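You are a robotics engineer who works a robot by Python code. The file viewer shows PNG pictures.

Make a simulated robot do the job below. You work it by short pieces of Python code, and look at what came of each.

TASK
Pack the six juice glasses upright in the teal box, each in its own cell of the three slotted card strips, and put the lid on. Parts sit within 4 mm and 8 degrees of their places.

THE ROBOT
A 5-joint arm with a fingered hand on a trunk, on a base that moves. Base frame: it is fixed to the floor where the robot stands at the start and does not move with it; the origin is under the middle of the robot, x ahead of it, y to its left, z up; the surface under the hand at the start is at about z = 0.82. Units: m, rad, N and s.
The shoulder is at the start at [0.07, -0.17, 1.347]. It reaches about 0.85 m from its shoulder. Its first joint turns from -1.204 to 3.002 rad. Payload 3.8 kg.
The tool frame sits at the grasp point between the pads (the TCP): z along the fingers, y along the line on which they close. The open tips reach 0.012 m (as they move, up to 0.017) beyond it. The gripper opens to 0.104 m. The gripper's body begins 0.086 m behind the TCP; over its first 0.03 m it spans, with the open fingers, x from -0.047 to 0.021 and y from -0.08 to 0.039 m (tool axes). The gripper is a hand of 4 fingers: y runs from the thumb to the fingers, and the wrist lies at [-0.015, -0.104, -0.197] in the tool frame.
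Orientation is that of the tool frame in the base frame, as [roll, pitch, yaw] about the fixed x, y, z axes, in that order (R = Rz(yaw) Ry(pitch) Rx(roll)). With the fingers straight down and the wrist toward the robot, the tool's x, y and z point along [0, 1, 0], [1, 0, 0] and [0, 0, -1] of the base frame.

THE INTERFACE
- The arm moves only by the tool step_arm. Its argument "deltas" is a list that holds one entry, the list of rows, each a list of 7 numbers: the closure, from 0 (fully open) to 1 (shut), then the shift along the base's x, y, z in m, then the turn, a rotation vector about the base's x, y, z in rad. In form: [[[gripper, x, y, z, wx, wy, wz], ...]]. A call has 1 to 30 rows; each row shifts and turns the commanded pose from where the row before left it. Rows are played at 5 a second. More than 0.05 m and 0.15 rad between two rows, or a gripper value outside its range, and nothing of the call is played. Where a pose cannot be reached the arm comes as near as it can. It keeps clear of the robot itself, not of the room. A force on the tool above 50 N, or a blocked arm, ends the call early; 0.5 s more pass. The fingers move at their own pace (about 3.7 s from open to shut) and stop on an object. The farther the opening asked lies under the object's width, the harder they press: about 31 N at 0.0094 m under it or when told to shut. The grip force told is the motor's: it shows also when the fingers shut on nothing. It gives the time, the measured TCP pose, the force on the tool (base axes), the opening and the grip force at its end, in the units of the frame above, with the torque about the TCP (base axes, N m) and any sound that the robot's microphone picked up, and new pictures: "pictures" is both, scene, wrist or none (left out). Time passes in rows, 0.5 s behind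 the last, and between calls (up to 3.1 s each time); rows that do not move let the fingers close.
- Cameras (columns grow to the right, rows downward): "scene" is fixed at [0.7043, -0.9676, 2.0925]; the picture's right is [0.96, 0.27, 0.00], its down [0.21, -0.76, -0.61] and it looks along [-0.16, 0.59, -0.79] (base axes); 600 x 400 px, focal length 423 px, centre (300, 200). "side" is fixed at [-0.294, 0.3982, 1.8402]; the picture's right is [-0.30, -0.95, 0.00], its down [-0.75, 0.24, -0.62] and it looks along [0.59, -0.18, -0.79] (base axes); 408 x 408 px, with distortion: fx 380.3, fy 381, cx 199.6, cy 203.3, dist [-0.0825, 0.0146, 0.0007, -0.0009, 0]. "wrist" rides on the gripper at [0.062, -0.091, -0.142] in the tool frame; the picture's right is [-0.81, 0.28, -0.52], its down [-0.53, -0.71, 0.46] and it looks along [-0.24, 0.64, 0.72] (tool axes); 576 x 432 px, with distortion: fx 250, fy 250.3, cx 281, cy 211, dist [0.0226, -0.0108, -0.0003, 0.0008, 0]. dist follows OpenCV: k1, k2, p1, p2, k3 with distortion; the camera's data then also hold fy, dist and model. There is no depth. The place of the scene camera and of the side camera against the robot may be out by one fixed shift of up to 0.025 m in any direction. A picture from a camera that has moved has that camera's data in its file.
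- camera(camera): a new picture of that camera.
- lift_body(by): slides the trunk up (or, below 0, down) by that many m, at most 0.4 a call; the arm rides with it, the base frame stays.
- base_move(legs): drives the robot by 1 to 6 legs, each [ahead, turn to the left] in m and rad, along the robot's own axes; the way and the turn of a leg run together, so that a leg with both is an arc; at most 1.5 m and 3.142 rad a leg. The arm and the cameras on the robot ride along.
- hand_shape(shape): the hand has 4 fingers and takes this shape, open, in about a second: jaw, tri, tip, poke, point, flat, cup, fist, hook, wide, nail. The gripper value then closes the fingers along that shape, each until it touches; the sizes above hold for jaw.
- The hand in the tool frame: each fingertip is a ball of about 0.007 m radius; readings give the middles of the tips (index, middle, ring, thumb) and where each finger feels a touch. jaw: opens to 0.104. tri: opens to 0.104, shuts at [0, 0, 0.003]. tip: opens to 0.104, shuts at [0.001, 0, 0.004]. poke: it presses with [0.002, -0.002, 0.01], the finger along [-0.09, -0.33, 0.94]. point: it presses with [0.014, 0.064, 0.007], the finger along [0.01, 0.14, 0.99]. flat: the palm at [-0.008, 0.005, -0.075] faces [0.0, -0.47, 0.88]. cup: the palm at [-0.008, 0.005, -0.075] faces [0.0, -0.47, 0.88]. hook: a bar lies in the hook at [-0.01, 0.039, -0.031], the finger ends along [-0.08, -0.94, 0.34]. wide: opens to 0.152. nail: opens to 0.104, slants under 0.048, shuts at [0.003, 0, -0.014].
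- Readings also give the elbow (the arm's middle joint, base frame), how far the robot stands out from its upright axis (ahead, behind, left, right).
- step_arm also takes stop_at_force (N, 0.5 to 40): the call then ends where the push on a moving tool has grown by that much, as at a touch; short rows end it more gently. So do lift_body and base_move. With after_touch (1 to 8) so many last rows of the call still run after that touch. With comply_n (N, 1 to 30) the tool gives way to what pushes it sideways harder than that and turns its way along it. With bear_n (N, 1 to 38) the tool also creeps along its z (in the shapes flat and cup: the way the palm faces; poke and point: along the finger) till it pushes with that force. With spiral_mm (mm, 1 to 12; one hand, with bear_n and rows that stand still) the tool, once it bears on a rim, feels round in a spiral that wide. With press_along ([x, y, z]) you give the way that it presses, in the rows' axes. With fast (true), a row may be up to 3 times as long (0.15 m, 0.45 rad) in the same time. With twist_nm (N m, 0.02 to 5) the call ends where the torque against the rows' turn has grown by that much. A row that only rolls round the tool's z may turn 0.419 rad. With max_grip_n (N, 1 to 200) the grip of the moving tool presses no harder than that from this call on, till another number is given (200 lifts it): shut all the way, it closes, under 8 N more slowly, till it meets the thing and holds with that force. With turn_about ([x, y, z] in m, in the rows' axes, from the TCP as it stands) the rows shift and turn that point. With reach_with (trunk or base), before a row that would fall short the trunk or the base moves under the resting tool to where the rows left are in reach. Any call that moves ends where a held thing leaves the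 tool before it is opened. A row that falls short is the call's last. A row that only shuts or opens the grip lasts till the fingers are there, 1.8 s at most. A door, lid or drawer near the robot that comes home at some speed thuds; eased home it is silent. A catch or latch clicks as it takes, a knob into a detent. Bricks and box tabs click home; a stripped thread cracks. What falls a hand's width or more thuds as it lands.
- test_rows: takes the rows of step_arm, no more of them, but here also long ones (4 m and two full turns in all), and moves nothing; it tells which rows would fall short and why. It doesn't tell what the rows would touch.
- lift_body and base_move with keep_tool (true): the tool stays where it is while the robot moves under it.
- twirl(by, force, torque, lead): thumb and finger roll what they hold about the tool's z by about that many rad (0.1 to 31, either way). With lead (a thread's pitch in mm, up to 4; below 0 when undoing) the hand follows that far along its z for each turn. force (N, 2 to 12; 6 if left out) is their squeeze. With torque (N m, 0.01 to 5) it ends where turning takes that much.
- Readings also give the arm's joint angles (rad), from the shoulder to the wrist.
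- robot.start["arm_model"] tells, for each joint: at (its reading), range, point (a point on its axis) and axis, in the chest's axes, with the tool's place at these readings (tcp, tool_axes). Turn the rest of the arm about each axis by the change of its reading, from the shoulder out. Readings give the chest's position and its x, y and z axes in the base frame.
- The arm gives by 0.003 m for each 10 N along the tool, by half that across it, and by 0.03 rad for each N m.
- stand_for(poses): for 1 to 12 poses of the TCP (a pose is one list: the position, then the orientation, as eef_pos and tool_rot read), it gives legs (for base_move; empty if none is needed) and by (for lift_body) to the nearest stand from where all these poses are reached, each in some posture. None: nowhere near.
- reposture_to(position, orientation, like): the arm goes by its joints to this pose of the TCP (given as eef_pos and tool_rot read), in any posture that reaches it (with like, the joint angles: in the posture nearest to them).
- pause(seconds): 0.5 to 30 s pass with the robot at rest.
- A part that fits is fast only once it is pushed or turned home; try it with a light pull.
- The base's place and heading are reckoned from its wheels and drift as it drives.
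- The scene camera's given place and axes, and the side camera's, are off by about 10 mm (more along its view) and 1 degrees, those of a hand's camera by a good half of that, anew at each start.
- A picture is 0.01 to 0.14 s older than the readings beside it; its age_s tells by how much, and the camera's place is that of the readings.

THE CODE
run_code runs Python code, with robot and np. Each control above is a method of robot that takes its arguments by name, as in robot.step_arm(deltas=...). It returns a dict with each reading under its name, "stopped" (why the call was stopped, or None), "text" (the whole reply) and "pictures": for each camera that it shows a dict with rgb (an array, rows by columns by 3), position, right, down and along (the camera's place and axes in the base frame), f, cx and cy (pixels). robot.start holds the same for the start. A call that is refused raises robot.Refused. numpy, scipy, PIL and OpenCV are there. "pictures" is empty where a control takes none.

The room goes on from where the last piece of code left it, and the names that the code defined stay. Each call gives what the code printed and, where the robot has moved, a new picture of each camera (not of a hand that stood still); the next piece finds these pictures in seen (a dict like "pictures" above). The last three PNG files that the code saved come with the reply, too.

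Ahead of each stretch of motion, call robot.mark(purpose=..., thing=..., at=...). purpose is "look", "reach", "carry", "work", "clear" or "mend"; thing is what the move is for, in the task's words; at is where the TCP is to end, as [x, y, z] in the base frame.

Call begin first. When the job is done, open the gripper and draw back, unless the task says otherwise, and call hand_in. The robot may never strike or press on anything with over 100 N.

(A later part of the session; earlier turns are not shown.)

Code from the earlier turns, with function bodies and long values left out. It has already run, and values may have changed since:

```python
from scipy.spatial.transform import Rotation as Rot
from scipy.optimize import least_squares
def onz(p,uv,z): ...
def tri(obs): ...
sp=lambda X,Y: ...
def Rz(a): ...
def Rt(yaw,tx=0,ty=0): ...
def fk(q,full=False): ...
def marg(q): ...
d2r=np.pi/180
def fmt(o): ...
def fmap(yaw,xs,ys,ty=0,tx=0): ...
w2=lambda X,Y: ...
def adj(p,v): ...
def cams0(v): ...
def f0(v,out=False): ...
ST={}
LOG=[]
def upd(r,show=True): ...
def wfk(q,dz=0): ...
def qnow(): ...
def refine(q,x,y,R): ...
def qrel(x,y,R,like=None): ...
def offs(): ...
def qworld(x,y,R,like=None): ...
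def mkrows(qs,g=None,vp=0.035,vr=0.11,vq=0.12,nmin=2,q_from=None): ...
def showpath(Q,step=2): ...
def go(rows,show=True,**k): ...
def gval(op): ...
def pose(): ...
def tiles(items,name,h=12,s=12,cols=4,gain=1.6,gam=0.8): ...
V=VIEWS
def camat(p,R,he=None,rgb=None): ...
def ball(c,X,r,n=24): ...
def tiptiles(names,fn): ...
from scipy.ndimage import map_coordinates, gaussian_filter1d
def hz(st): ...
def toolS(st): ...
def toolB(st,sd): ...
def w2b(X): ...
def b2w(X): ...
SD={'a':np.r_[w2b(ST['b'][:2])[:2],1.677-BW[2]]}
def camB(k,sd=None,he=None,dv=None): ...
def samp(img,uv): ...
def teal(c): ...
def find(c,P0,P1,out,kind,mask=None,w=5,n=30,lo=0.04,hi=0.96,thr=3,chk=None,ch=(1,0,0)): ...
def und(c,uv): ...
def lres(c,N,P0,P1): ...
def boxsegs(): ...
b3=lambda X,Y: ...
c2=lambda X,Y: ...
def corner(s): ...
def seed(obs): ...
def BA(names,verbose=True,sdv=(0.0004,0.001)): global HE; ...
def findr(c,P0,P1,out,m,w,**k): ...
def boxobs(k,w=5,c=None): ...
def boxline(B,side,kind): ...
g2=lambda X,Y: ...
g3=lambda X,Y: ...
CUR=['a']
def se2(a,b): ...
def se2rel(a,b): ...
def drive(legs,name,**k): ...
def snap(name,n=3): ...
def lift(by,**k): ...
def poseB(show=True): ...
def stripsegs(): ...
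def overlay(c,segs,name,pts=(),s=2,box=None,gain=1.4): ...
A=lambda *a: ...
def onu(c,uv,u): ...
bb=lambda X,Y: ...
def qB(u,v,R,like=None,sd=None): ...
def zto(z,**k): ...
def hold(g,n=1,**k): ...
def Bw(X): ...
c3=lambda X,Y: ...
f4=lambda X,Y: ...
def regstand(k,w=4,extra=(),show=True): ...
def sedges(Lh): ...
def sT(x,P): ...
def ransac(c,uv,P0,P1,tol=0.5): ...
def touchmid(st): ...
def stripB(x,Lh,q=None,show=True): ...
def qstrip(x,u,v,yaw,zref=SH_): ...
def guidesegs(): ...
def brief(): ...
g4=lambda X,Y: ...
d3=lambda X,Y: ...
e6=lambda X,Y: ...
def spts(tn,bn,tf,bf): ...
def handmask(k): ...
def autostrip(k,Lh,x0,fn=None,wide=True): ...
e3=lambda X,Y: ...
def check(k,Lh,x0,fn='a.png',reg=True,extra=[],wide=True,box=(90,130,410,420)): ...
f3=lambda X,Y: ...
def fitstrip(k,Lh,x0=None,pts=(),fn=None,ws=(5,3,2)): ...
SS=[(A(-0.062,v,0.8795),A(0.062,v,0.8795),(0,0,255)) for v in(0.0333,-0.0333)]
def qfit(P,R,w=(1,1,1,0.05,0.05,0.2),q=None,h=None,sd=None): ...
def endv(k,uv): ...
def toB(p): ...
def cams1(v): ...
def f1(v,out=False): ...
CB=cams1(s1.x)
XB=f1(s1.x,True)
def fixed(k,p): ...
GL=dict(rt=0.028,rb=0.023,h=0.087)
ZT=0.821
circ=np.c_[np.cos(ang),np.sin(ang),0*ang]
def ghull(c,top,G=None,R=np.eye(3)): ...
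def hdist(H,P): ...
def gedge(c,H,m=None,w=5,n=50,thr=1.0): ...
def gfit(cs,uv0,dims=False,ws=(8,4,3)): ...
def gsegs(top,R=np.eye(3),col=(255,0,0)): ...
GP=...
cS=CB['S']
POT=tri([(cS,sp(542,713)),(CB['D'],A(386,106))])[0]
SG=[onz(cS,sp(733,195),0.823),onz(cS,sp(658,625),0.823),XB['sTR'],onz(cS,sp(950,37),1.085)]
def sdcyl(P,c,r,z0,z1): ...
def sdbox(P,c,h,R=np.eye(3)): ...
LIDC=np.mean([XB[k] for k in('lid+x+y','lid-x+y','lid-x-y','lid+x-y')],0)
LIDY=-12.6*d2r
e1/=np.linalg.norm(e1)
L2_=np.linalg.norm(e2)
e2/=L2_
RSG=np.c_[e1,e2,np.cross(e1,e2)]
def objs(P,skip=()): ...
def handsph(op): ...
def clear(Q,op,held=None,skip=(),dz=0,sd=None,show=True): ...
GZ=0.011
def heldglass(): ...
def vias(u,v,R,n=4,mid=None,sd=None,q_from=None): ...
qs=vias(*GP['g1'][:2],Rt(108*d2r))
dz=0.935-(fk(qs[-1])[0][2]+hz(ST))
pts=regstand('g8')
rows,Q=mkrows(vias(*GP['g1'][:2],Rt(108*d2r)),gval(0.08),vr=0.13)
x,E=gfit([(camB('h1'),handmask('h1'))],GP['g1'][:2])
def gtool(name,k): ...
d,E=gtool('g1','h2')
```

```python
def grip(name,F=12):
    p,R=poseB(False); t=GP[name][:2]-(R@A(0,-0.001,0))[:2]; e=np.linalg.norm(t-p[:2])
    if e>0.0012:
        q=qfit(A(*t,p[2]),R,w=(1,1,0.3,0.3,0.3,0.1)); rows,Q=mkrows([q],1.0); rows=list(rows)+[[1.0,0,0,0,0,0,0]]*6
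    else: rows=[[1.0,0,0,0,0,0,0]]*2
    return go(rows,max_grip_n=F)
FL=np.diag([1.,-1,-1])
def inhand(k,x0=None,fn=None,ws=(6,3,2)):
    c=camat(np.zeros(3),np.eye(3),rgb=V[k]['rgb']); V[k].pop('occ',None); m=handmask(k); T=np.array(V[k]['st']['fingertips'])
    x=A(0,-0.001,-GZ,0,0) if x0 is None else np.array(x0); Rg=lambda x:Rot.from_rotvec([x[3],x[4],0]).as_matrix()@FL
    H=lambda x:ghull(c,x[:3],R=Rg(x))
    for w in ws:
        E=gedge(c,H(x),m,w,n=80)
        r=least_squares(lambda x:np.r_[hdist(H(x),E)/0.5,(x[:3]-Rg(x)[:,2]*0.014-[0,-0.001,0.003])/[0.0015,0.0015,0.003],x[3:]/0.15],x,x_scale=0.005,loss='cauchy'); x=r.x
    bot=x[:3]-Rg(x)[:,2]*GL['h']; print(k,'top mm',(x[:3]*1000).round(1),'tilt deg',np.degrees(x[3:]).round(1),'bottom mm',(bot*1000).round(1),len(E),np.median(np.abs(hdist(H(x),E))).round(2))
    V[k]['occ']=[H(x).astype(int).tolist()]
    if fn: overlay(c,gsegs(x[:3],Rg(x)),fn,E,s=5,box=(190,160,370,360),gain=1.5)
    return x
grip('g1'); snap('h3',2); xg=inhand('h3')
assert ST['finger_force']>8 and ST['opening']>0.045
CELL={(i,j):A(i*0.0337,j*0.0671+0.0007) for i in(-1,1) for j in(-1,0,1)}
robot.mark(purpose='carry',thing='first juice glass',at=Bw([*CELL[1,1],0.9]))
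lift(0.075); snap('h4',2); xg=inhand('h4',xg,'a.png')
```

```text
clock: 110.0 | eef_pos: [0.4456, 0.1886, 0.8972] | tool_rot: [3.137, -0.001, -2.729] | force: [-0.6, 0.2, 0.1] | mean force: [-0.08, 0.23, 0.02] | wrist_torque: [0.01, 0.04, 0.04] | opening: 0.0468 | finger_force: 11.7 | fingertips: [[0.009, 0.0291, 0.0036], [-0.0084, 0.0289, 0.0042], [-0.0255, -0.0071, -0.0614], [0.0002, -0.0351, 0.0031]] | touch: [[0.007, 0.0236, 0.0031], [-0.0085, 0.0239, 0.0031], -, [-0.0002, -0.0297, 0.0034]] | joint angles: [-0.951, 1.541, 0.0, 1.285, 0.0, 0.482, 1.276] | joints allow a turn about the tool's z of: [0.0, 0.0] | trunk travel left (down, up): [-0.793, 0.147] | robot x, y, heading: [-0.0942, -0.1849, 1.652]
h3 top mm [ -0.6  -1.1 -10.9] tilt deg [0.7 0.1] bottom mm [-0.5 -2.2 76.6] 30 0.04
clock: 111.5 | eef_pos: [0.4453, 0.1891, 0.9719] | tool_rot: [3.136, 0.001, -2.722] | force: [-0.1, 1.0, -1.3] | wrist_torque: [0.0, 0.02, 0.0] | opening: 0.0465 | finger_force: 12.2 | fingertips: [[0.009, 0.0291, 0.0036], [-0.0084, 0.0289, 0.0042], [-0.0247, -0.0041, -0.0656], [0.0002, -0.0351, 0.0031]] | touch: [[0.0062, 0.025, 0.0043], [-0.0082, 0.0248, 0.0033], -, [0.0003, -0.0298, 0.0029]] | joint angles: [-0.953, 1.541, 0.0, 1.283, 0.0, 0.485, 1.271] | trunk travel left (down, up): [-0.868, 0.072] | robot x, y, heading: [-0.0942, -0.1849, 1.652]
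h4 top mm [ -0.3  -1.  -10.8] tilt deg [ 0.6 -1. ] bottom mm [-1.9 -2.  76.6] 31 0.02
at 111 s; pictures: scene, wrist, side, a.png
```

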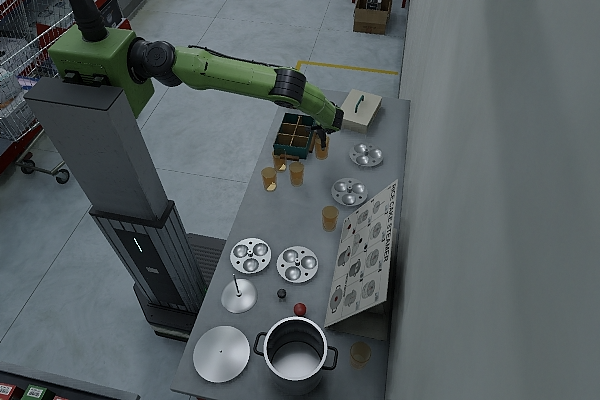

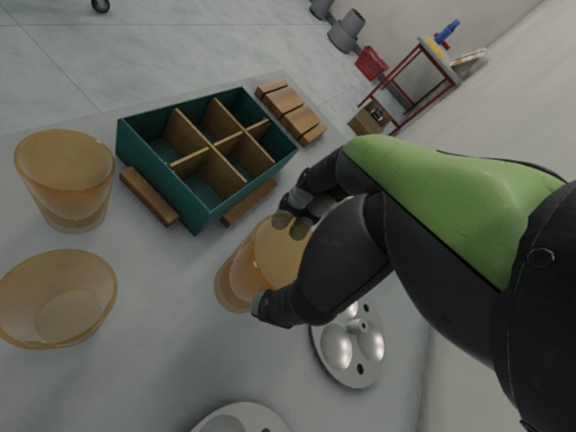

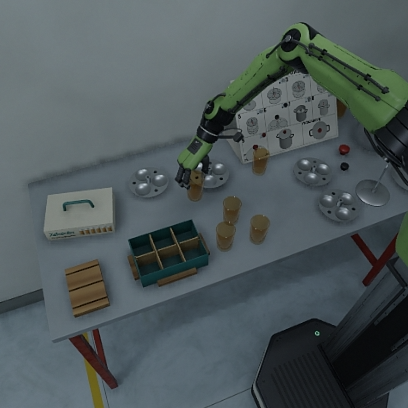

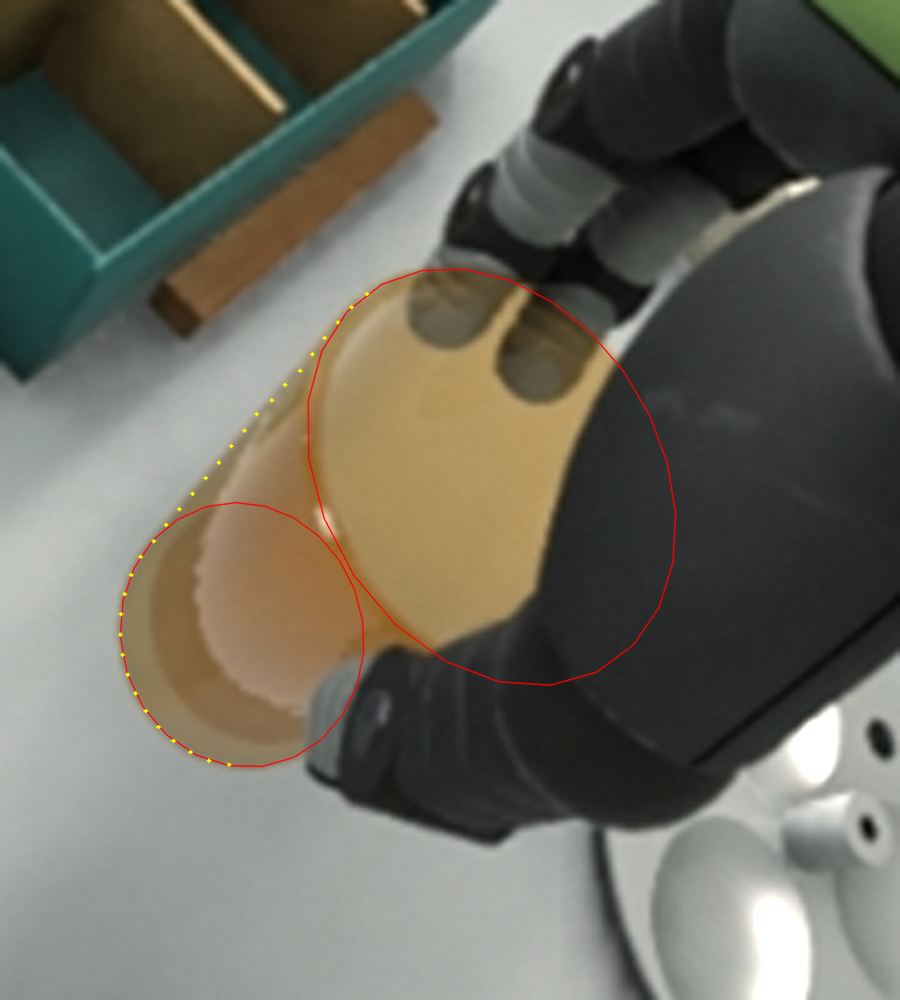

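```python
def gbot(x): return x[:3]+Rot.from_rotvec([x[3],x[4],0]).apply([0,0,GL['h']])
def glassB(x,show=True):
    p,R=poseB(False); b=p+R@gbot(x); t=p+R@x[:3]
    if show: print('glass bottom',(b*1000).round(1),'top',(t*1000).round(1))
    return b,t
def carryplan(name,cell,yaw,x,mid=None):
    R=Rt(yaw*d2r)@Rot.from_rotvec([x[3],x[4],0]).as_matrix().T; t=CELL[cell]-(R@gbot(x))[:2]
    rows,Q=mkrows(vias(*t,R,mid=mid),vr=0.12); print(len(rows),'margin',min(map(marg,Q))); showpath(Q,3)
    return rows,clear(Q,0.05,heldglass(),skip=(name,))
def cellsegs(cell):
    c=CELL[cell]; P=[A(c[0]+a*0.032,c[1]+b*0.032,0.8795) for a,b in[(1,1),(1,-1),(-1,-1),(-1,1)]]; return [(P[i],P[(i+1)%4],(0,0,255)) for i in range(4)]
def overcell(k,cell,x,fn='a.png',reg=True):
    snap(k,2); x2=inhand(k,x,ws=(3,2)); pts=regstand(k) if reg else (); b,t=glassB(x2); p,R=poseB(False); print('offset from cell mm',((b[:2]-CELL[cell])*1000).round(1))
    overlay(camB(k),boxsegs()+cellsegs(cell)+gsegs(t,R@Rot.from_rotvec([x2[3],x2[4],0]).as_matrix()@FL,(255,0,255)),fn,pts,s=4,box=(90,150,390,432),gain=1.6); return x2
rows,cl=carryplan('g1',(1,1),100,xg); assert cl>0.01
go(rows,False); brief(); lift(0.892-glassB(xg)[0][2]); x2=overcell('h5',(1,1),xg)
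```

```text
10 margin 0.1989200000000001
[0.446 0.189 0.972] tilt 0.3 yaw 114.0 m 0.20
[0.412 0.243 1.   ] tilt 0.4 yaw 111.7 m 0.23
[0.366 0.314 1.053] tilt 0.8 yaw 108.6 m 0.27
[0.328 0.375 1.112] tilt 1.2 yaw 106.0 m 0.30
[0.322 0.384 1.121] tilt 1.2 yaw 105.6 m 0.31
clearance [('box', (0.0404, 2, 16)), ('g2', (0.0713, 0, 26)), ('table', (0.0747, 0, 25))]
t 114.2 op 0.0461 F 11.9 force [-0.7, -0.2, -0.3] tips [0.009, 0.0291, 0.0036] [-0.0084, 0.0289, 0.0042] [0.0002, -0.0351, 0.0031] None
glass bottom [  33.5   68.  1045. ] top [  33.7   67.9 1132.5]
clock: 116.4 | eef_pos: [0.32, 0.3834, 0.9688] | tool_rot: [3.132, -0.018, -2.872] | force: [0.0, 0.5, -1.5] | wrist_torque: [0.04, 0.0, -0.01] | opening: 0.0458 | finger_force: 12.4 | fingertips: [[0.0081, 0.0296, 0.0042], [-0.0084, 0.0289, 0.0042], [-0.0253, -0.0037, -0.0661], [0.0018, -0.0352, 0.0036]] | touch: [[0.0064, 0.0245, 0.0037], [-0.0078, 0.024, 0.0044], -, [0.0, -0.0296, 0.0035]] | joint angles: [-0.846, 2.119, 0.0, 1.506, 0.0, 0.215, 1.99] | trunk travel left (down, up): [-0.715, 0.225] | robot x, y, heading: [-0.0942, -0.1849, 1.652]
h5 top mm [ -0.8  -0.4 -12.6] tilt deg [2.5 1.5] bottom mm [ 1.5 -4.2 74.8] 22 0.16
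stand g [-0.4352 -0.4551  1.562 ] [((1, 0), 'ridge', 12, np.float64(-0.27)), ((-1, 0), 'ridge', 22, np.float64(0.21)), ((0, 1), 'sil', 16, np.float64(0.0))]
glass bottom [ 28.9  65.4 893.5] top [ 32.4  68.9 980.8]
offset from cell mm [-4.8 -2.4]
at 116 s; pictures: scene, wrist, side, a.png
```

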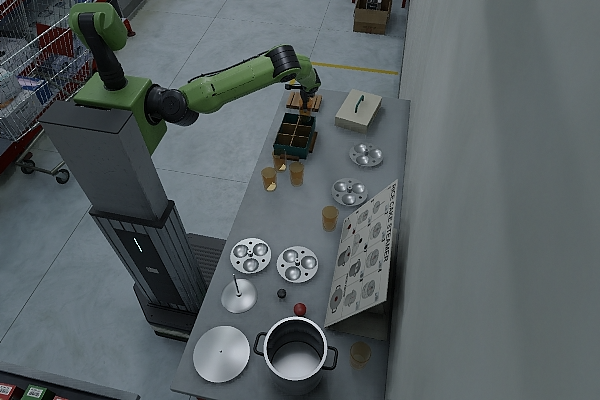

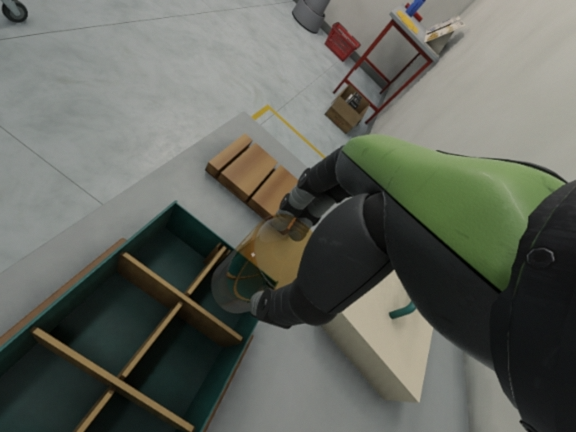

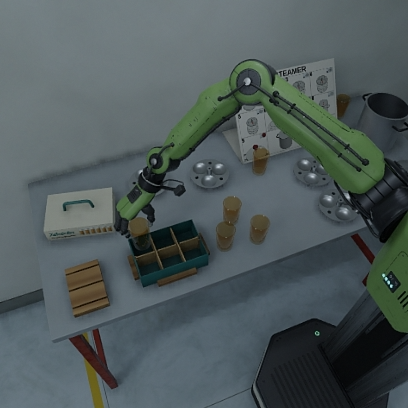

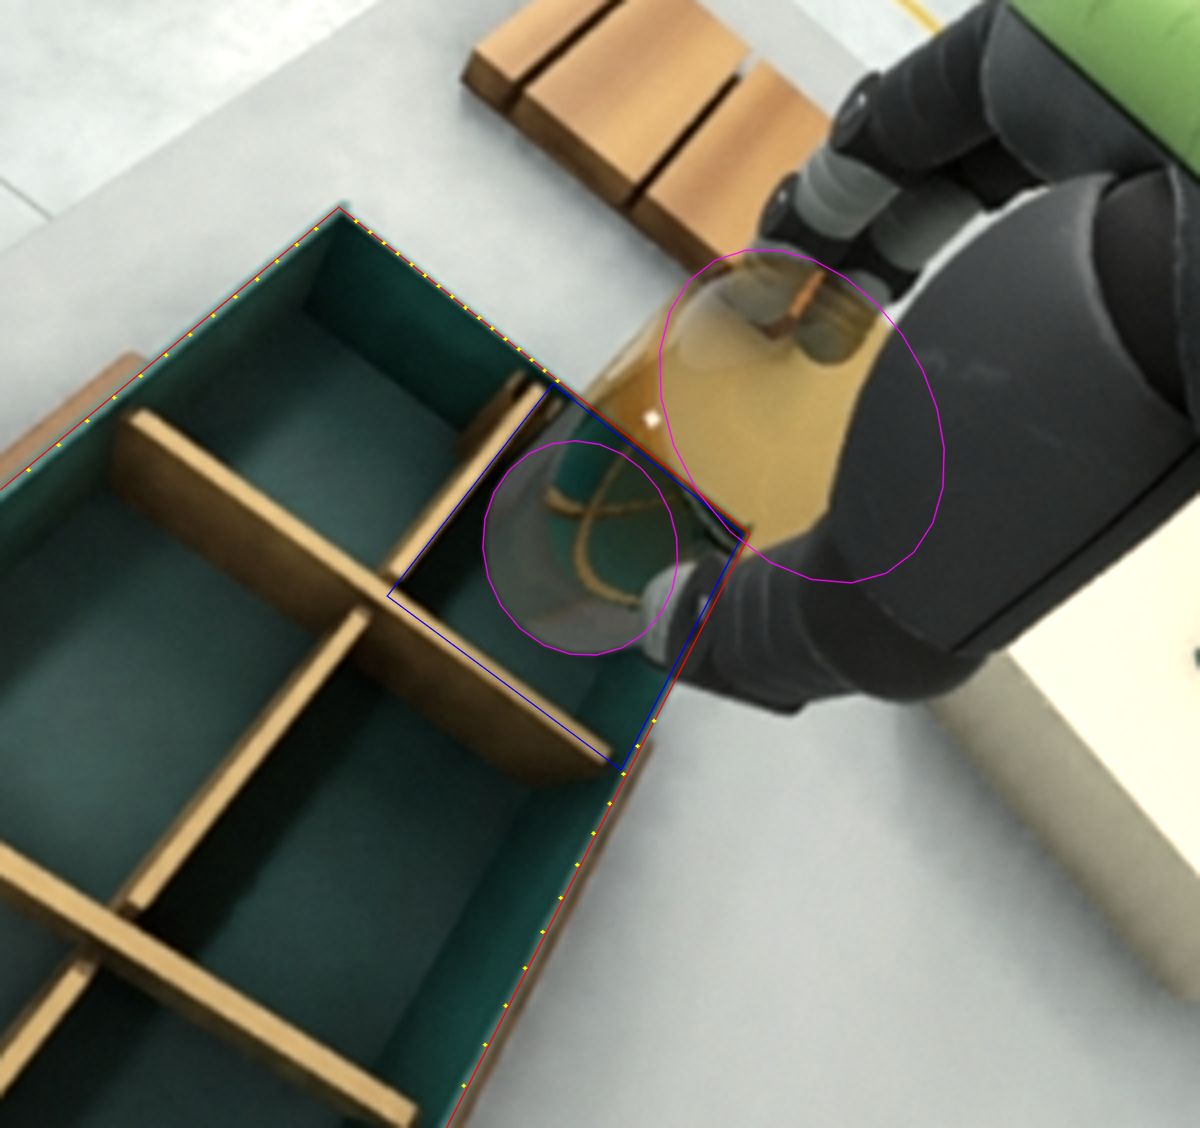

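```python
def gedge2(c,H,m=None,w=4,n=80,thr=1.0):
    Hc=np.vstack([H,H[:1]]); d=np.r_[0,np.cumsum(np.linalg.norm(np.diff(Hc,axis=0),axis=1))]; s=np.arange(-w-3,w+3.01,0.25); out=[]
    for t in np.linspace(0,d[-1],n,endpoint=False):
        i=np.searchsorted(d,t,'right')-1; tt=(Hc[i+1]-Hc[i])/(d[i+1]-d[i]); uv=Hc[i]+tt*(t-d[i]); nn=A(tt[1],-tt[0])
        if m is not None and m[int(uv[1]),int(uv[0])]: continue
        col=np.mean([samp(c['rgb'],uv+a*tt+np.outer(s,nn)) for a in(-1,0,1)],0); g=np.linalg.norm(gaussian_filter1d(col,2.5,axis=0,order=1),axis=1)*4; g[:12]=-9; g[-12:]=-9; j=int(np.argmax(g))
        if g[j]>thr and 12<j<len(s)-13: out.append(uv+s[j]*nn)
    return np.array(out).reshape(-1,2)
def inhand(k,x0=None,fn=None,ws=(6,3,2),gen=False):
    c=camat(np.zeros(3),np.eye(3),rgb=V[k]['rgb']); V[k].pop('occ',None); m=handmask(k)
    x=A(-0.0004,-0.001,-GZ,0,0) if x0 is None else np.array(x0); Rg=lambda x:Rot.from_rotvec([x[3],x[4],0]).as_matrix()@FL
    H=lambda x:ghull(c,x[:3],R=Rg(x)); gc=lambda x:x[:3]-Rg(x)[:,2]*0.014; g0=gc(x)
    for w in ws:
        E=(gedge2 if gen else gedge)(c,H(x),m,w,n=80)
        r=least_squares(lambda x:np.r_[hdist(H(x),E)/0.5,np.repeat((gc(x)-g0)/[0.0015,0.0015,0.001 if gen else 0.004],3),x[3:]/0.15],x,x_scale=0.005,loss='cauchy'); x=r.x
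    print(k,'top mm',(x[:3]*1000).round(1),'tilt deg',np.degrees(x[3:]).round(1),'bottom mm',(gbot(x)*1000).round(1),len(E),np.median(np.abs(hdist(H(x),E))).round(2))
    V[k]['occ']=[H(x).astype(int).tolist()]
    if fn: overlay(c,gsegs(x[:3],Rg(x)),fn,E,s=5,box=(190,160,370,360),gain=1.5)
    return x
def overcell(k,cell,x,fn='a.png',reg=True):
    snap(k,2); x2=inhand(k,x,ws=(5,3,2),gen=True); pts=regstand(k) if reg else (); b,t=glassB(x2); p,R=poseB(False); print('offset from cell mm',((b[:2]-CELL[cell])*1000).round(1))
    overlay(camB(k),boxsegs()+cellsegs(cell)+gsegs(t,R@Rot.from_rotvec([x2[3],x2[4],0]).as_matrix()@FL,(255,0,255))[::2],fn,pts,s=4,box=(90,150,390,432),gain=1.7); return x2
def fixglass(cell,x,tol=0.0016):
    b,t=glassB(x,False); p,R0=poseB(False)
    if np.linalg.norm(b[:2]-CELL[cell])<tol and np.linalg.norm(t[:2]-CELL[cell])<0.0035: return
    R=Rt(np.arctan2(R0[1,1],R0[0,1]))@Rot.from_rotvec([x[3],x[4],0]).as_matrix().T; tt=CELL[cell]-(R@gbot(x))[:2]
    q=qB(*tt,R); assert fk(q)[0][2]-fk(ST['q'])[0][2]+b[2]>(0.884 if b[2]>0.882 else 0.826)
    go(mkrows([q])[0],False); glassB(x)
x2=inhand('h5',xg,ws=(5,3,2),gen=True); glassB(x2)
fixglass((1,1),x2)
b,t=glassB(x2); assert np.abs(b[:2]-CELL[1,1]).max()<0.003
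lift(0.870-b[2],stop_at_force=3)
if not ST['stopped']:
    lift(0.834-glassB(x2)[0][2]); x3=overcell('h6',(1,1),x2,reg=False)
```

```text
h5 top mm [ -0.5  -0.4 -10.9] tilt deg [1.7 1. ] bottom mm [ 1.  -3.  76.5] 32 0.22
glass bottom [ 29.1  66.6 891.8] top [ 32.1  68.8 979.2]
glass bottom [ 33.4  66.5 886.7] top [ 33.6  66.6 974.2]
glass bottom [ 33.4  66.5 886.7] top [ 33.6  66.6 974.2]
clock: 118.9 | eef_pos: [0.3239, 0.3819, 0.9464] | tool_rot: [3.111, 0.013, -2.87] | force: [-0.4, 0.8, -1.8] | wrist_torque: [-0.01, 0.01, 0.01] | opening: 0.046 | finger_force: 12.1 | fingertips: [[0.0081, 0.0296, 0.0042], [-0.0084, 0.0289, 0.0042], [-0.0253, -0.0037, -0.0661], [0.0, -0.0345, 0.0026]] | touch: [[0.0055, 0.0242, 0.0046], [-0.0076, 0.0239, 0.004], -, [-0.0008, -0.0291, 0.003]] | joint angles: [-0.84, 2.098, 0.0, 1.538, 0.0, 0.155, 1.948] | trunk travel left (down, up): [-0.698, 0.242] | robot x, y, heading: [-0.0942, -0.1849, 1.652]
glass bottom [ 33.3  66.3 869.7] top [ 33.7  66.3 957.2]
clock: 120.0 | eef_pos: [0.3252, 0.3817, 0.9114] | tool_rot: [3.111, 0.014, -2.87] | force: [0.5, 0.1, 0.3] | wrist_torque: [0.0, 0.0, -0.04] | opening: 0.046 | finger_force: 12.2 | fingertips: [[0.0081, 0.0296, 0.0042], [-0.0084, 0.0289, 0.0042], [-0.0253, -0.0037, -0.0661], [0.0, -0.0345, 0.0026]] | touch: [[0.0066, 0.0233, 0.0033], [-0.0086, 0.0238, 0.0038], -, [0.0002, -0.0298, 0.0031]] | joint angles: [-0.84, 2.1, 0.0, 1.536, 0.0, 0.154, 1.95] | trunk travel left (down, up): [-0.662, 0.278] | robot x, y, heading: [-0.0942, -0.1849, 1.652]
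h6 top mm [ -0.8  -0.6 -11. ] tilt deg [1.7 1.5] bottom mm [ 1.5 -3.1 76.4] 29 0.16
glass bottom [ 33.7  67.2 834.5] top [ 34.6  67.2 922. ]
offset from cell mm [ 0.  -0.6]
at 120 s; pictures: scene, wrist, side, a.png
```

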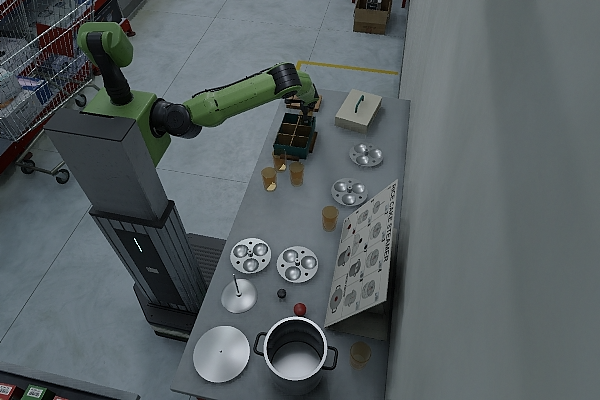

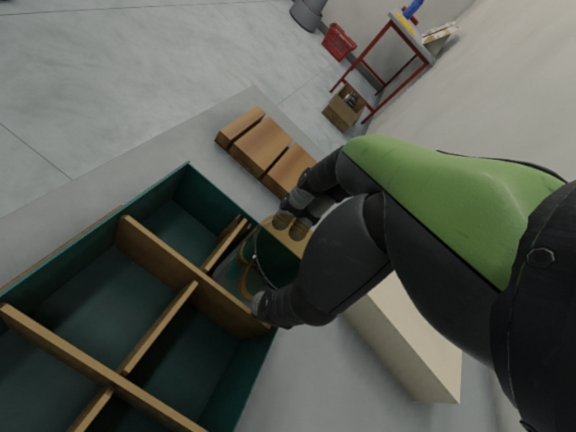

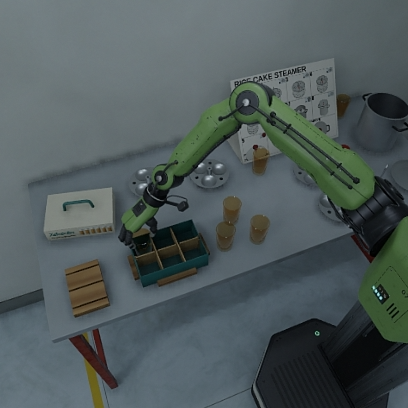

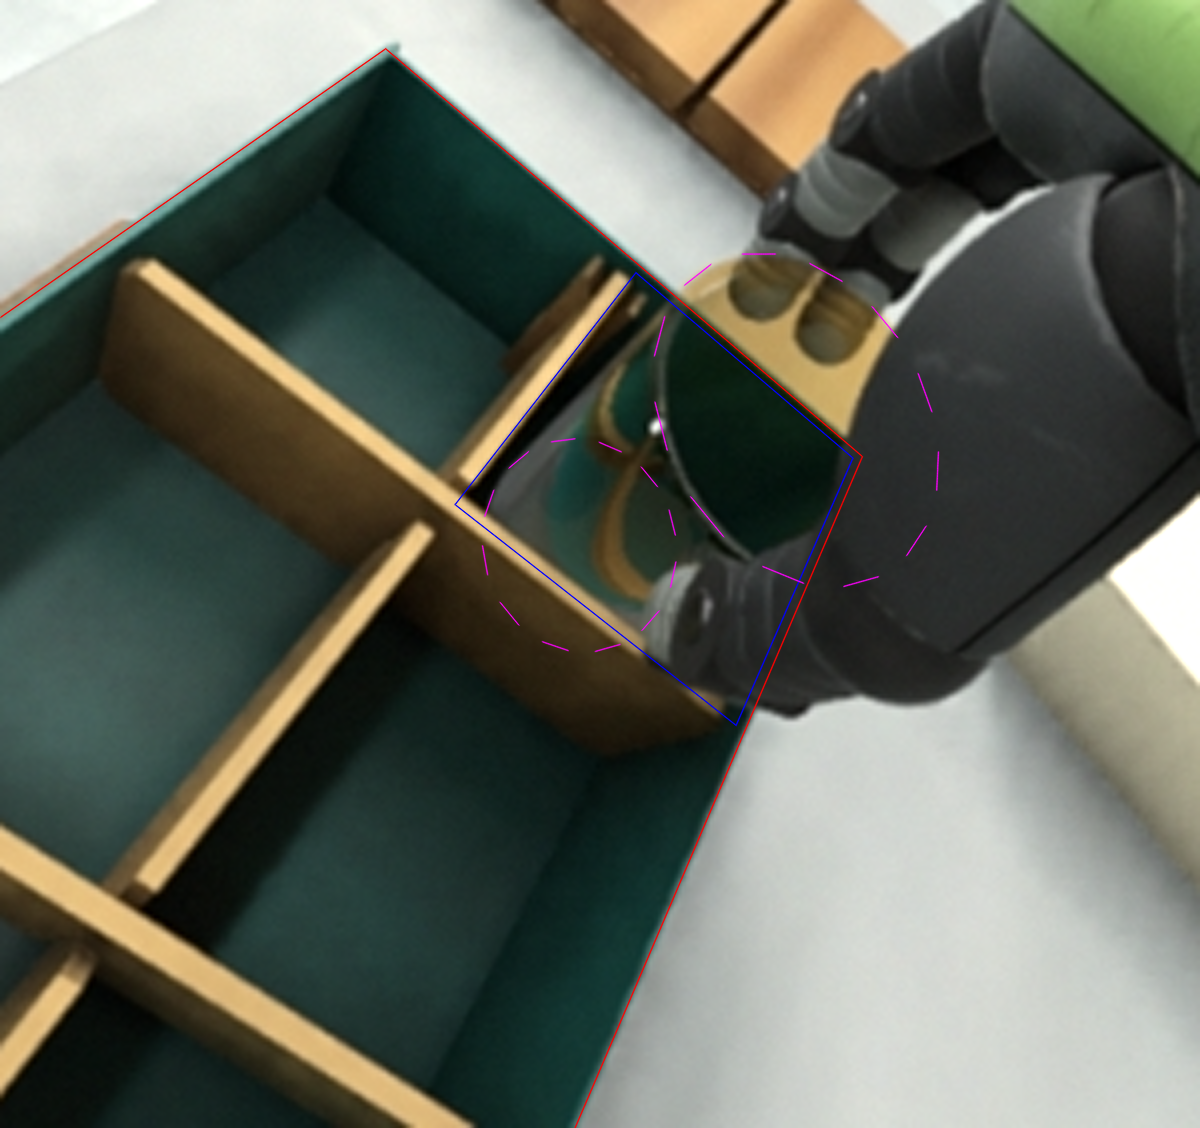

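```python
ORD={'g1':'first','g3':'second','g2':'third','g4':'fourth','g5':'fifth','g6':'sixth'}
def setdown(name,cell,x):
    b,t=glassB(x,False); lift(0.8205-b[2],stop_at_force=3); b,t=glassB(x); assert b[2]<0.827,'not down'
    robot.mark(purpose='clear',thing=ORD[name]+' juice glass',at=Bw([*CELL[cell],1.0]))
    hold(gval(0.067),1,show=False); brief(); GP[name]=A(b[0],b[1],0.8235)
def reachglass(name,yaw,k,mid=None,zarr=0.94):
    qs=vias(*GP[name][:2],Rt(yaw*d2r),mid=mid); dz=min(zarr-(fk(qs[-1])[0][2]+hz(ST)),ST['trunk travel left (down, up)'][1]-0.002); assert dz>0.03
    lift(dz); snap(k+'a')
    robot.mark(purpose='reach',thing=ORD[name]+' juice glass',at=Bw([*GP[name][:2],0.8975]))
    rows,Q=mkrows(vias(*GP[name][:2],Rt(yaw*d2r),mid=mid),gval(0.08),vr=0.13); print(len(rows),min(map(marg,Q))); assert clear(Q,0.08)>0.008
    go(rows,False); brief(); d,E=gtool(name,k+'b'); assert np.abs(d[:2]).max()<0.008
    dz=ZT+GL['h']-GZ-poseB(False)[0][2]; assert clear([ST['q']],0.08,dz=dz)>0.001
    lift(dz); d,E=gtool(name,k+'c')
    overlay(camB(k+'c'),gsegs(GP[name]+[0,0,GL['h']])[::2],'b.png',E[0],s=2,gain=1.5)
setdown('g1',(1,1),x3)
reachglass('g3',115,'i')
overlay(camB('ia'),boxsegs()+gsegs(GP['g1']+[0,0,GL['h']])[::2],'a.png',s=5,box=(100,240,330,432),gain=1.8)
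```

```text
clock: 121.5 | eef_pos: [0.3232, 0.3818, 0.8998] | tool_rot: [3.112, 0.014, -2.869] | force: [0.4, 1.7, 0.2] | wrist_torque: [-0.01, 0.02, -0.02] | opening: 0.0465 | finger_force: 12.1 | fingertips: [[0.0081, 0.0296, 0.0042], [-0.0084, 0.0289, 0.0042], [-0.0253, -0.0037, -0.0661], [0.0, -0.0345, 0.0026]] | touch: [[0.0056, 0.0251, 0.0044], [-0.0073, 0.025, 0.0039], -, [0.0, -0.0296, 0.0025]] | joint angles: [-0.84, 2.103, 0.0, 1.534, 0.0, 0.157, 1.951] | trunk travel left (down, up): [-0.65, 0.29] | robot x, y, heading: [-0.0942, -0.1849, 1.652] | stopped: the force on the tool changed by as much as was asked; the commanded pose is now the measured one
glass bottom [ 33.6  67.9 823.4] top [ 34.5  67.9 910.8]
t 122.7 op 0.0669 F 0.1 force [-0.5, 0.1, -0.1] tips [0.0091, 0.04, 0.0047] [-0.0079, 0.0406, 0.0038] [-0.0005, -0.0422, 0.0035] None
clock: 125.9 | eef_pos: [0.324, 0.3821, 1.1267] | tool_rot: [3.11, 0.015, -2.872] | force: [-0.2, 0.7, -0.6] | wrist_torque: [0.02, 0.0, -0.01] | opening: 0.0668 | finger_force: 0.2 | fingertips: [[0.0091, 0.04, 0.0047], [-0.0079, 0.0408, 0.0043], [-0.0245, -0.0079, -0.0549], [-0.0005, -0.0422, 0.0035]] | joint angles: [-0.838, 2.101, 0.0, 1.534, 0.0, 0.159, 1.951] | trunk travel left (down, up): [-0.878, 0.062] | robot x, y, heading: [-0.0942, -0.1849, 1.652]
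11 0.13870538842360802
clearance [('g3', (0.0255, 11, 6)), ('g2', (0.0358, 11, 6)), ('g4', (0.0429, 11, 6))]
t 128.4 op 0.0798 F 0.1 force [-0.5, 0.7, 0.4] tips [0.0089, 0.0471, 0.004] [-0.008, 0.0473, 0.0037] [-0.0003, -0.0488, 0.0022] None
glass [-0.0231 -0.1725  0.029   0.0239  0.0875] [(36, np.float64(0.18))]
B: TCP [-0.0186 -0.1552  0.9499] yaw 113.95 tilt x,y [ 0.01 -0.15] offs [ 0.     -0.0001 -0.001 ] [-0.0011  0.001  -0.0001]
glass top in tool mm [ 11.3 -13.9  41.4]
Traceback (most recent call last):
  File "code67", line 17, in <module>
    reachglass('g3',115,'i')
    ~~~~~~~~~~^^^^^^^^^^^^^^
  File "code67", line 12, in reachglass
    go(rows,False); brief(); d,E=gtool(name,k+'b'); assert np.abs(d[:2]).max()<0.008
                                                           ^^^^^^^^^^^^^^^^^^^^^^^^^
AssertionError
at 128 s; pictures: scene, wrist, side
```

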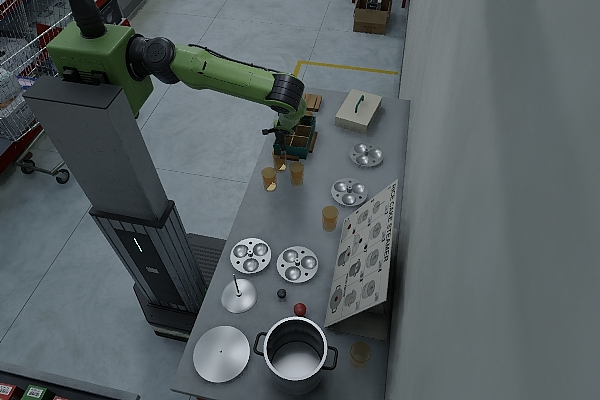

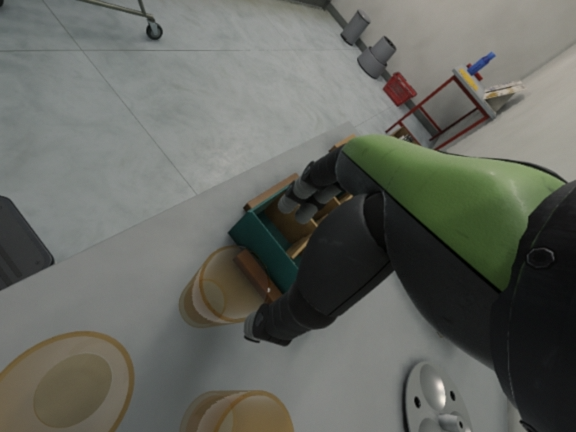

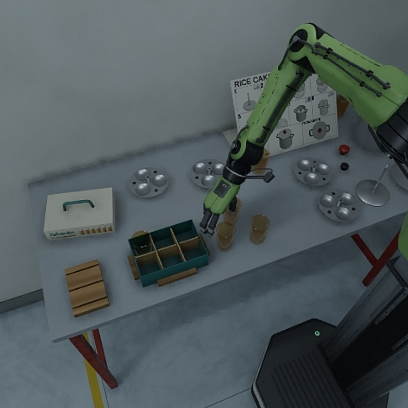

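```python
print(ST['text']); print(ST['q'],qB(*GP['g3'][:2],Rt(115*d2r)))
overlay(camB('ia'),boxsegs()+gsegs(GP['g1']+[0,0,GL['h']])[::2],'a.png',s=5,box=(100,240,330,432),gain=1.8)
for k in('g4','g2'): print(k,GP[k]); GP[k][:2]=gfit([(camB('ib'),handmask('ib'))],GP[k][:2])[0][:2]
```

```text
clock: 128.4
eef_pos: [0.2929, 0.1547, 0.9487]
tool_rot: [-3.141, 0.001, -2.629]
force: [-0.5, 0.7, 0.4]
wrist_torque: [-0.02, 0.02, 0.0]
opening: 0.0798
finger_force: 0.1
shape: tri
fingertips: [[0.0089, 0.0471, 0.004], [-0.008, 0.0473, 0.0037], [-0.0245, -0.0079, -0.0549], [-0.0003, -0.0488, 0.0022]]
joint angles: [-0.995, 1.47, 0.0, 1.805, 0.0, 0.017, 1.117]
elbow: [0.4077, -0.0806, 1.3822]
out of reach, approached as far as the arm can: row 10 (row 10: the arm can't take that pose from this posture; short by 0.01 m and 0.0 rad)
joints allow a turn about the tool's z of: [0.0, 0.0]
trunk travel left (down, up): [-0.878, 0.062]
robot x, y, heading: [-0.0942, -0.1849, 1.652]
stands out: [0.377, 0.272, 0.309, 0.569]
chest position: [-0.0934, -0.1831, 1.4254]
chest axes: [[-0.0858, 0.9963, 0.0], [-0.9963, -0.0858, 0.0003], [0.0003, 0.0001, 1.0]]
[-0.995  1.47   0.     1.805  0.     0.017  1.117] [-1.0128  1.4263  0.      1.8075  0.      0.0285  1.0573]
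g4 [-0.0396 -0.2786  0.821 ]
glass [-0.0375 -0.2789  0.029   0.0239  0.0875] [(24, np.float64(0.03))]
g2 [ 0.0588 -0.2314  0.821 ]
glass [ 0.0584 -0.2307  0.029   0.0239  0.0875] [(20, np.float64(0.23))]
at 128 s; pictures: a.png
```

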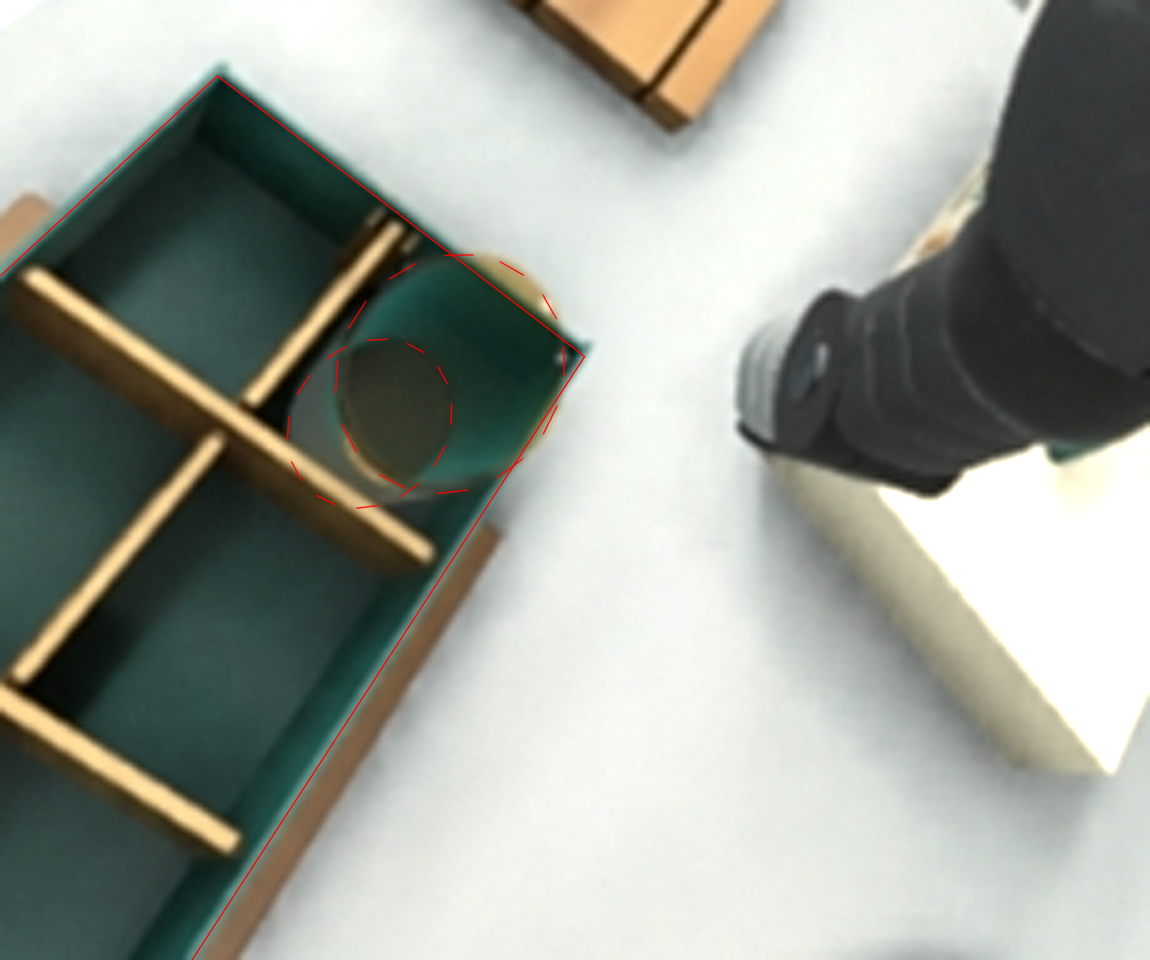

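```python
_upd=upd
def upd(r,show=True):
    _upd(r,show); ST['short']='out of reach' in r['text']
    L=[l for l in LOG if np.abs(l['b']-ST['b']).max()<0.0025]
    h=np.mean([np.arctan2(l['chest axes'][0][1],l['chest axes'][0][0]) for l in L]+[np.arctan2(*(l['R']@fk(l['q'])[1].T)[1::-1,0]) for l in L]+[ST['b'][2]]); ST['Rc']=Rz(h)
    for l in r['text'].split('\n'):
        if not show and ('reach' in l or 'sound' in l or 'heard' in l or 'stopped' in l): print('!!',l)
    return r
_go=go
def okrows(rows): return 'every row is in reach' in robot.test_rows(deltas=[np.array(rows).tolist()])['text']
def go(rows,show=True,**k):
    rows=np.array(rows,float); n=len(rows)
    if np.abs(rows[:,1:]).sum()>0.03:
        def bias(b):
            r=rows.copy(); r[:,3]+=b/n; return r
        ok=[b for b in np.arange(-0.006,0.0061,0.001) if okrows(bias(b))]
        assert ok,robot.test_rows(deltas=[rows.tolist()])['text']
        print('z window',round(ok[0],3),round(ok[-1],3)); rows=bias(np.median(ok))
    return _go(rows,show,**k)
rows,Q=mkrows([qB(*GP['g3'][:2],Rt(115*d2r))]); go(rows,False); d,E=gtool('g3','ib2'); assert np.abs(d[:2]).max()<0.006
dz=ZT+GL['h']-GZ-poseB(False)[0][2]; assert clear([ST['q']],0.08,dz=dz)>0.001
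lift(dz); d,E=gtool('g3','ic')
grip('g3'); snap('id',2); xg=inhand('id',fn='a.png')
for dz in(0.05,0.08):
    rows,Q=mkrows(vias(*CELL[1,0],Rt(152*d2r))); clear(Q,0.05,heldglass(),skip=('g3',),dz=dz)
showpath(Q); clear([Q[-1]],0.067,skip=('g3',),dz=0.9-wfk(Q[-1])[0][2])
```

```text
z window -0.001 0.004
glass [-0.0226 -0.1734  0.029   0.0239  0.0875] [(35, np.float64(0.17))]
B: TCP [-0.0234 -0.1712  0.9412] yaw 114.67 tilt x,y [ 0.07 -0.09] offs [-0.001   0.0006 -0.0007] [ 0.0008 -0.0001  0.0025]
glass top in tool mm [ 0.2 -2.3 32.8]
clearance [('g3', (0.0085, 0, 6)), ('box', (0.0159, 0, 4)), ('g2', (0.0218, 0, 7))]
clock: 130.3 | eef_pos: [0.289, 0.1398, 0.8985] | tool_rot: [-3.141, 0.002, -2.614] | force: [0.1, 1.1, -0.6] | wrist_torque: [0.02, -0.03, 0.01] | opening: 0.0798 | finger_force: 0.0 | fingertips: [[0.0089, 0.0471, 0.004], [-0.008, 0.0473, 0.0037], [-0.0245, -0.0079, -0.0549], [-0.0003, -0.0488, 0.0022]] | joint angles: [-1.011, 1.431, 0.0, 1.815, 0.0, 0.017, 1.065] | trunk travel left (down, up): [-0.834, 0.106] | robot x, y, heading: [-0.0942, -0.1849, 1.652]
glass [-0.0226 -0.1733  0.029   0.0239  0.0875] [(20, np.float64(0.16))]
B: TCP [-0.0243 -0.1706  0.8978] yaw 114.75 tilt x,y [ 0.08 -0.06] offs [0.0007 0.0003 0.0007] [ 0.0012 -0.0004  0.001 ]
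glass top in tool mm [ -0.4  -3.2 -10.6]
clock: 132.4 | eef_pos: [0.2907, 0.1371, 0.8966] | tool_rot: [-3.139, 0.0, -2.614] | force: [0.6, 0.7, -0.4] | mean force: [-0.15, -0.16, -0.01] | wrist_torque: [-0.01, 0.05, 0.0] | opening: 0.0476 | finger_force: 11.9 | fingertips: [[0.0092, 0.0312, 0.0038], [-0.0085, 0.0304, 0.0036], [-0.0248, -0.0072, -0.0614], [0.0004, -0.0339, 0.0024]] | touch: [[0.0071, 0.0255, 0.0048], [-0.008, 0.0264, 0.003], -, [0.0004, -0.028, 0.0027]] | joint angles: [-1.012, 1.424, 0.0, 1.806, 0.0, 0.026, 1.058] | joints allow a turn about the tool's z of: [0.0, 0.0] | trunk travel left (down, up): [-0.834, 0.106] | robot x, y, heading: [-0.0942, -0.1849, 1.652]
id top mm [  0.8  -0.9 -12.3] tilt deg [-0.8 -0.3] bottom mm [ 0.4  0.4 75.2] 30 0.06
clearance [('box', (0.0204, 2, 19)), ('g2', (0.044, 0, 35)), ('table', (0.0487, 0, 16))]
clearance [('box', (0.0411, 2, 19)), ('g2', (0.0468, 0, 23)), ('g4', (0.0551, 0, 25))]
[0.291 0.138 0.896] tilt 0.1 yaw 120.2 m 0.14
[0.297 0.165 0.915] tilt 0.1 yaw 125.7 m 0.15
[0.306 0.207 0.948] tilt 0.1 yaw 134.7 m 0.16
[0.315 0.247 0.988] tilt 0.0 yaw 143.1 m 0.19
[0.323 0.283 1.037] tilt 0.0 yaw 150.5 m 0.23
[0.329 0.31  1.088] tilt 0.0 yaw 156.3 m 0.26
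code14:37: RuntimeWarning: invalid value encountered in arccos
  p,R=wfk(q); print(p.round(3),'tilt %.1f yaw %.1f m %.2f'%(np.degrees(np.arccos(-R[2,2])),np.degrees(np.arctan2(R[1,1],R[0,1])),marg(q)))
[0.33  0.316 1.1  ] tilt nan yaw 157.4 m 0.27
clearance [('box', (0.0061, 0, 6)), ('g1', (0.0154, 0, 3)), ('table', (0.067, 0, 6))]
at 132 s; pictures: scene, wrist, side, a.png
```

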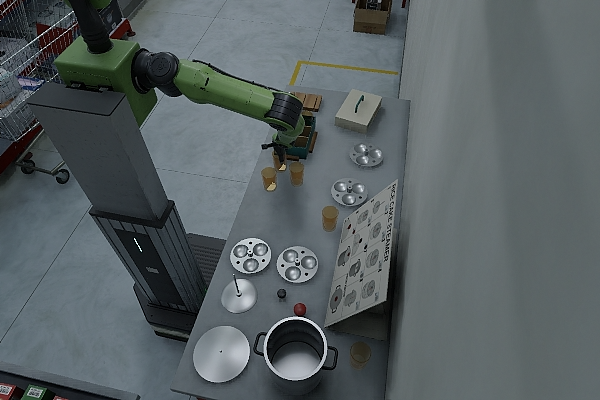

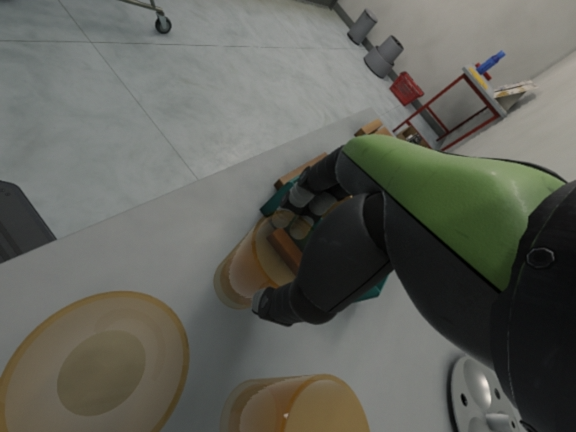

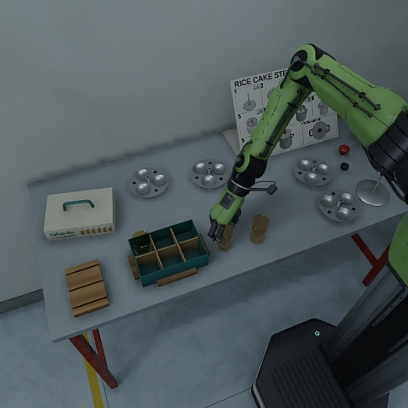

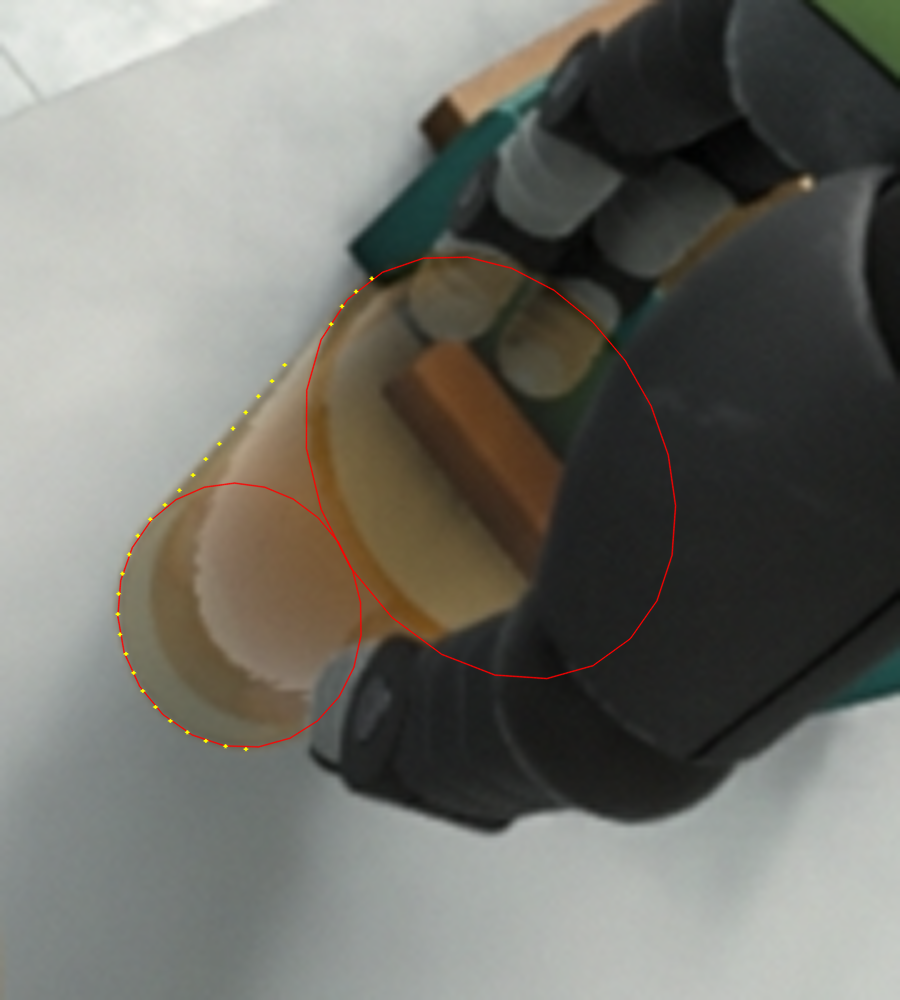

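```python
def showpath(Q,step=2):
    for q in list(Q[::step])+[Q[-1]]:
        p,R=wfk(q); print(p.round(3),'tilt %.1f yaw %.1f m %.2f'%(np.degrees(np.arccos(np.clip(-R[2,2],-1,1))),np.degrees(np.arctan2(R[1,1],R[0,1])),marg(q)))
def lift(by,**k):
    r=upd(robot.lift_body(by=float(by),**k),False); brief(); return r
def carry(name,cell,yaw,k,up,mid=None):
    assert ST['finger_force']>8 and ST['opening']>0.042
    robot.mark(purpose='carry',thing=ORD[name]+' juice glass',at=Bw([*CELL[cell],0.9]))
    lift(up); snap(k+'e',2); x=inhand(k+'e',xg)
    rows,cl=carryplan(name,cell,yaw,x,mid); assert cl>0.01
    go(rows,False); brief(); assert not ST['short'] and not ST['stopped']
    snap(k+'f',2); x=inhand(k+'f',x,ws=(5,3,2),gen=True); b,t=glassB(x)
    assert np.abs(b[:2]-CELL[cell]).max()<0.008
    lift(0.895-b[2]); return overcell(k+'g',cell,x)
x2=carry('g3',(1,0),152,'i',0.055)
```

```text
t 133.6 op 0.0473 F 11.9 force [-0.3, 0.6, -1.1] tips [0.0092, 0.0312, 0.0038] [-0.0085, 0.0304, 0.0036] [0.0004, -0.0339, 0.0024] None
ie top mm [  1.5  -1.1 -10.7] tilt deg [-1.6 -1.4] bottom mm [-0.6  1.3 76.7] 32 0.04
11 margin 0.13992000000000004
[0.291 0.136 0.951] tilt 0.0 yaw 120.1 m 0.14
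[0.301 0.185 0.986] tilt 0.6 yaw 130.2 m 0.15
[0.314 0.247 1.044] tilt 1.3 yaw 143.0 m 0.18
[0.326 0.299 1.12 ] tilt 2.0 yaw 153.8 m 0.23
[0.33  0.316 1.157] tilt 2.1 yaw 157.4 m 0.25
clearance [('box', (0.023, 2, 19)), ('g2', (0.0446, 0, 35)), ('g4', (0.0524, 0, 37))]
z window -0.001 0.006
t 136.4 op 0.0472 F 12.1 force [-0.2, 0.3, -1.3] tips [0.0092, 0.0312, 0.0038] [-0.0085, 0.0304, 0.0036] [0.0004, -0.0339, 0.0024] None
if top mm [  1.1  -0.6 -10.9] tilt deg [-0.7 -0.5] bottom mm [ 0.3  0.5 76.6] 25 0.21
glass bottom [  35.7    0.3 1081.4] top [  35.2    1.9 1168.8]
t 139.1 op 0.0472 F 11.9 force [0.2, 0.4, -0.9] tips [0.0092, 0.0312, 0.0038] [-0.0085, 0.0304, 0.0036] [0.0004, -0.0339, 0.0024] None
ig top mm [  1.6  -0.5 -10.9] tilt deg [-0.8 -1.2] bottom mm [-0.2  0.8 76.5] 29 0.26
stand g [-0.4357 -0.4562  1.5621] [((1, 0), 'ridge', 17, np.float64(-0.27)), ((-1, 0), 'sil', 24, np.float64(0.48)), ((0, -1), 'ridge', 30, np.float64(0.0))]
glass bottom [ 35.    0.8 895.9] top [ 34.1   1.3 983.3]
offset from cell mm [1.3 0.1]
at 139 s; pictures: scene, wrist, side, a.png
```

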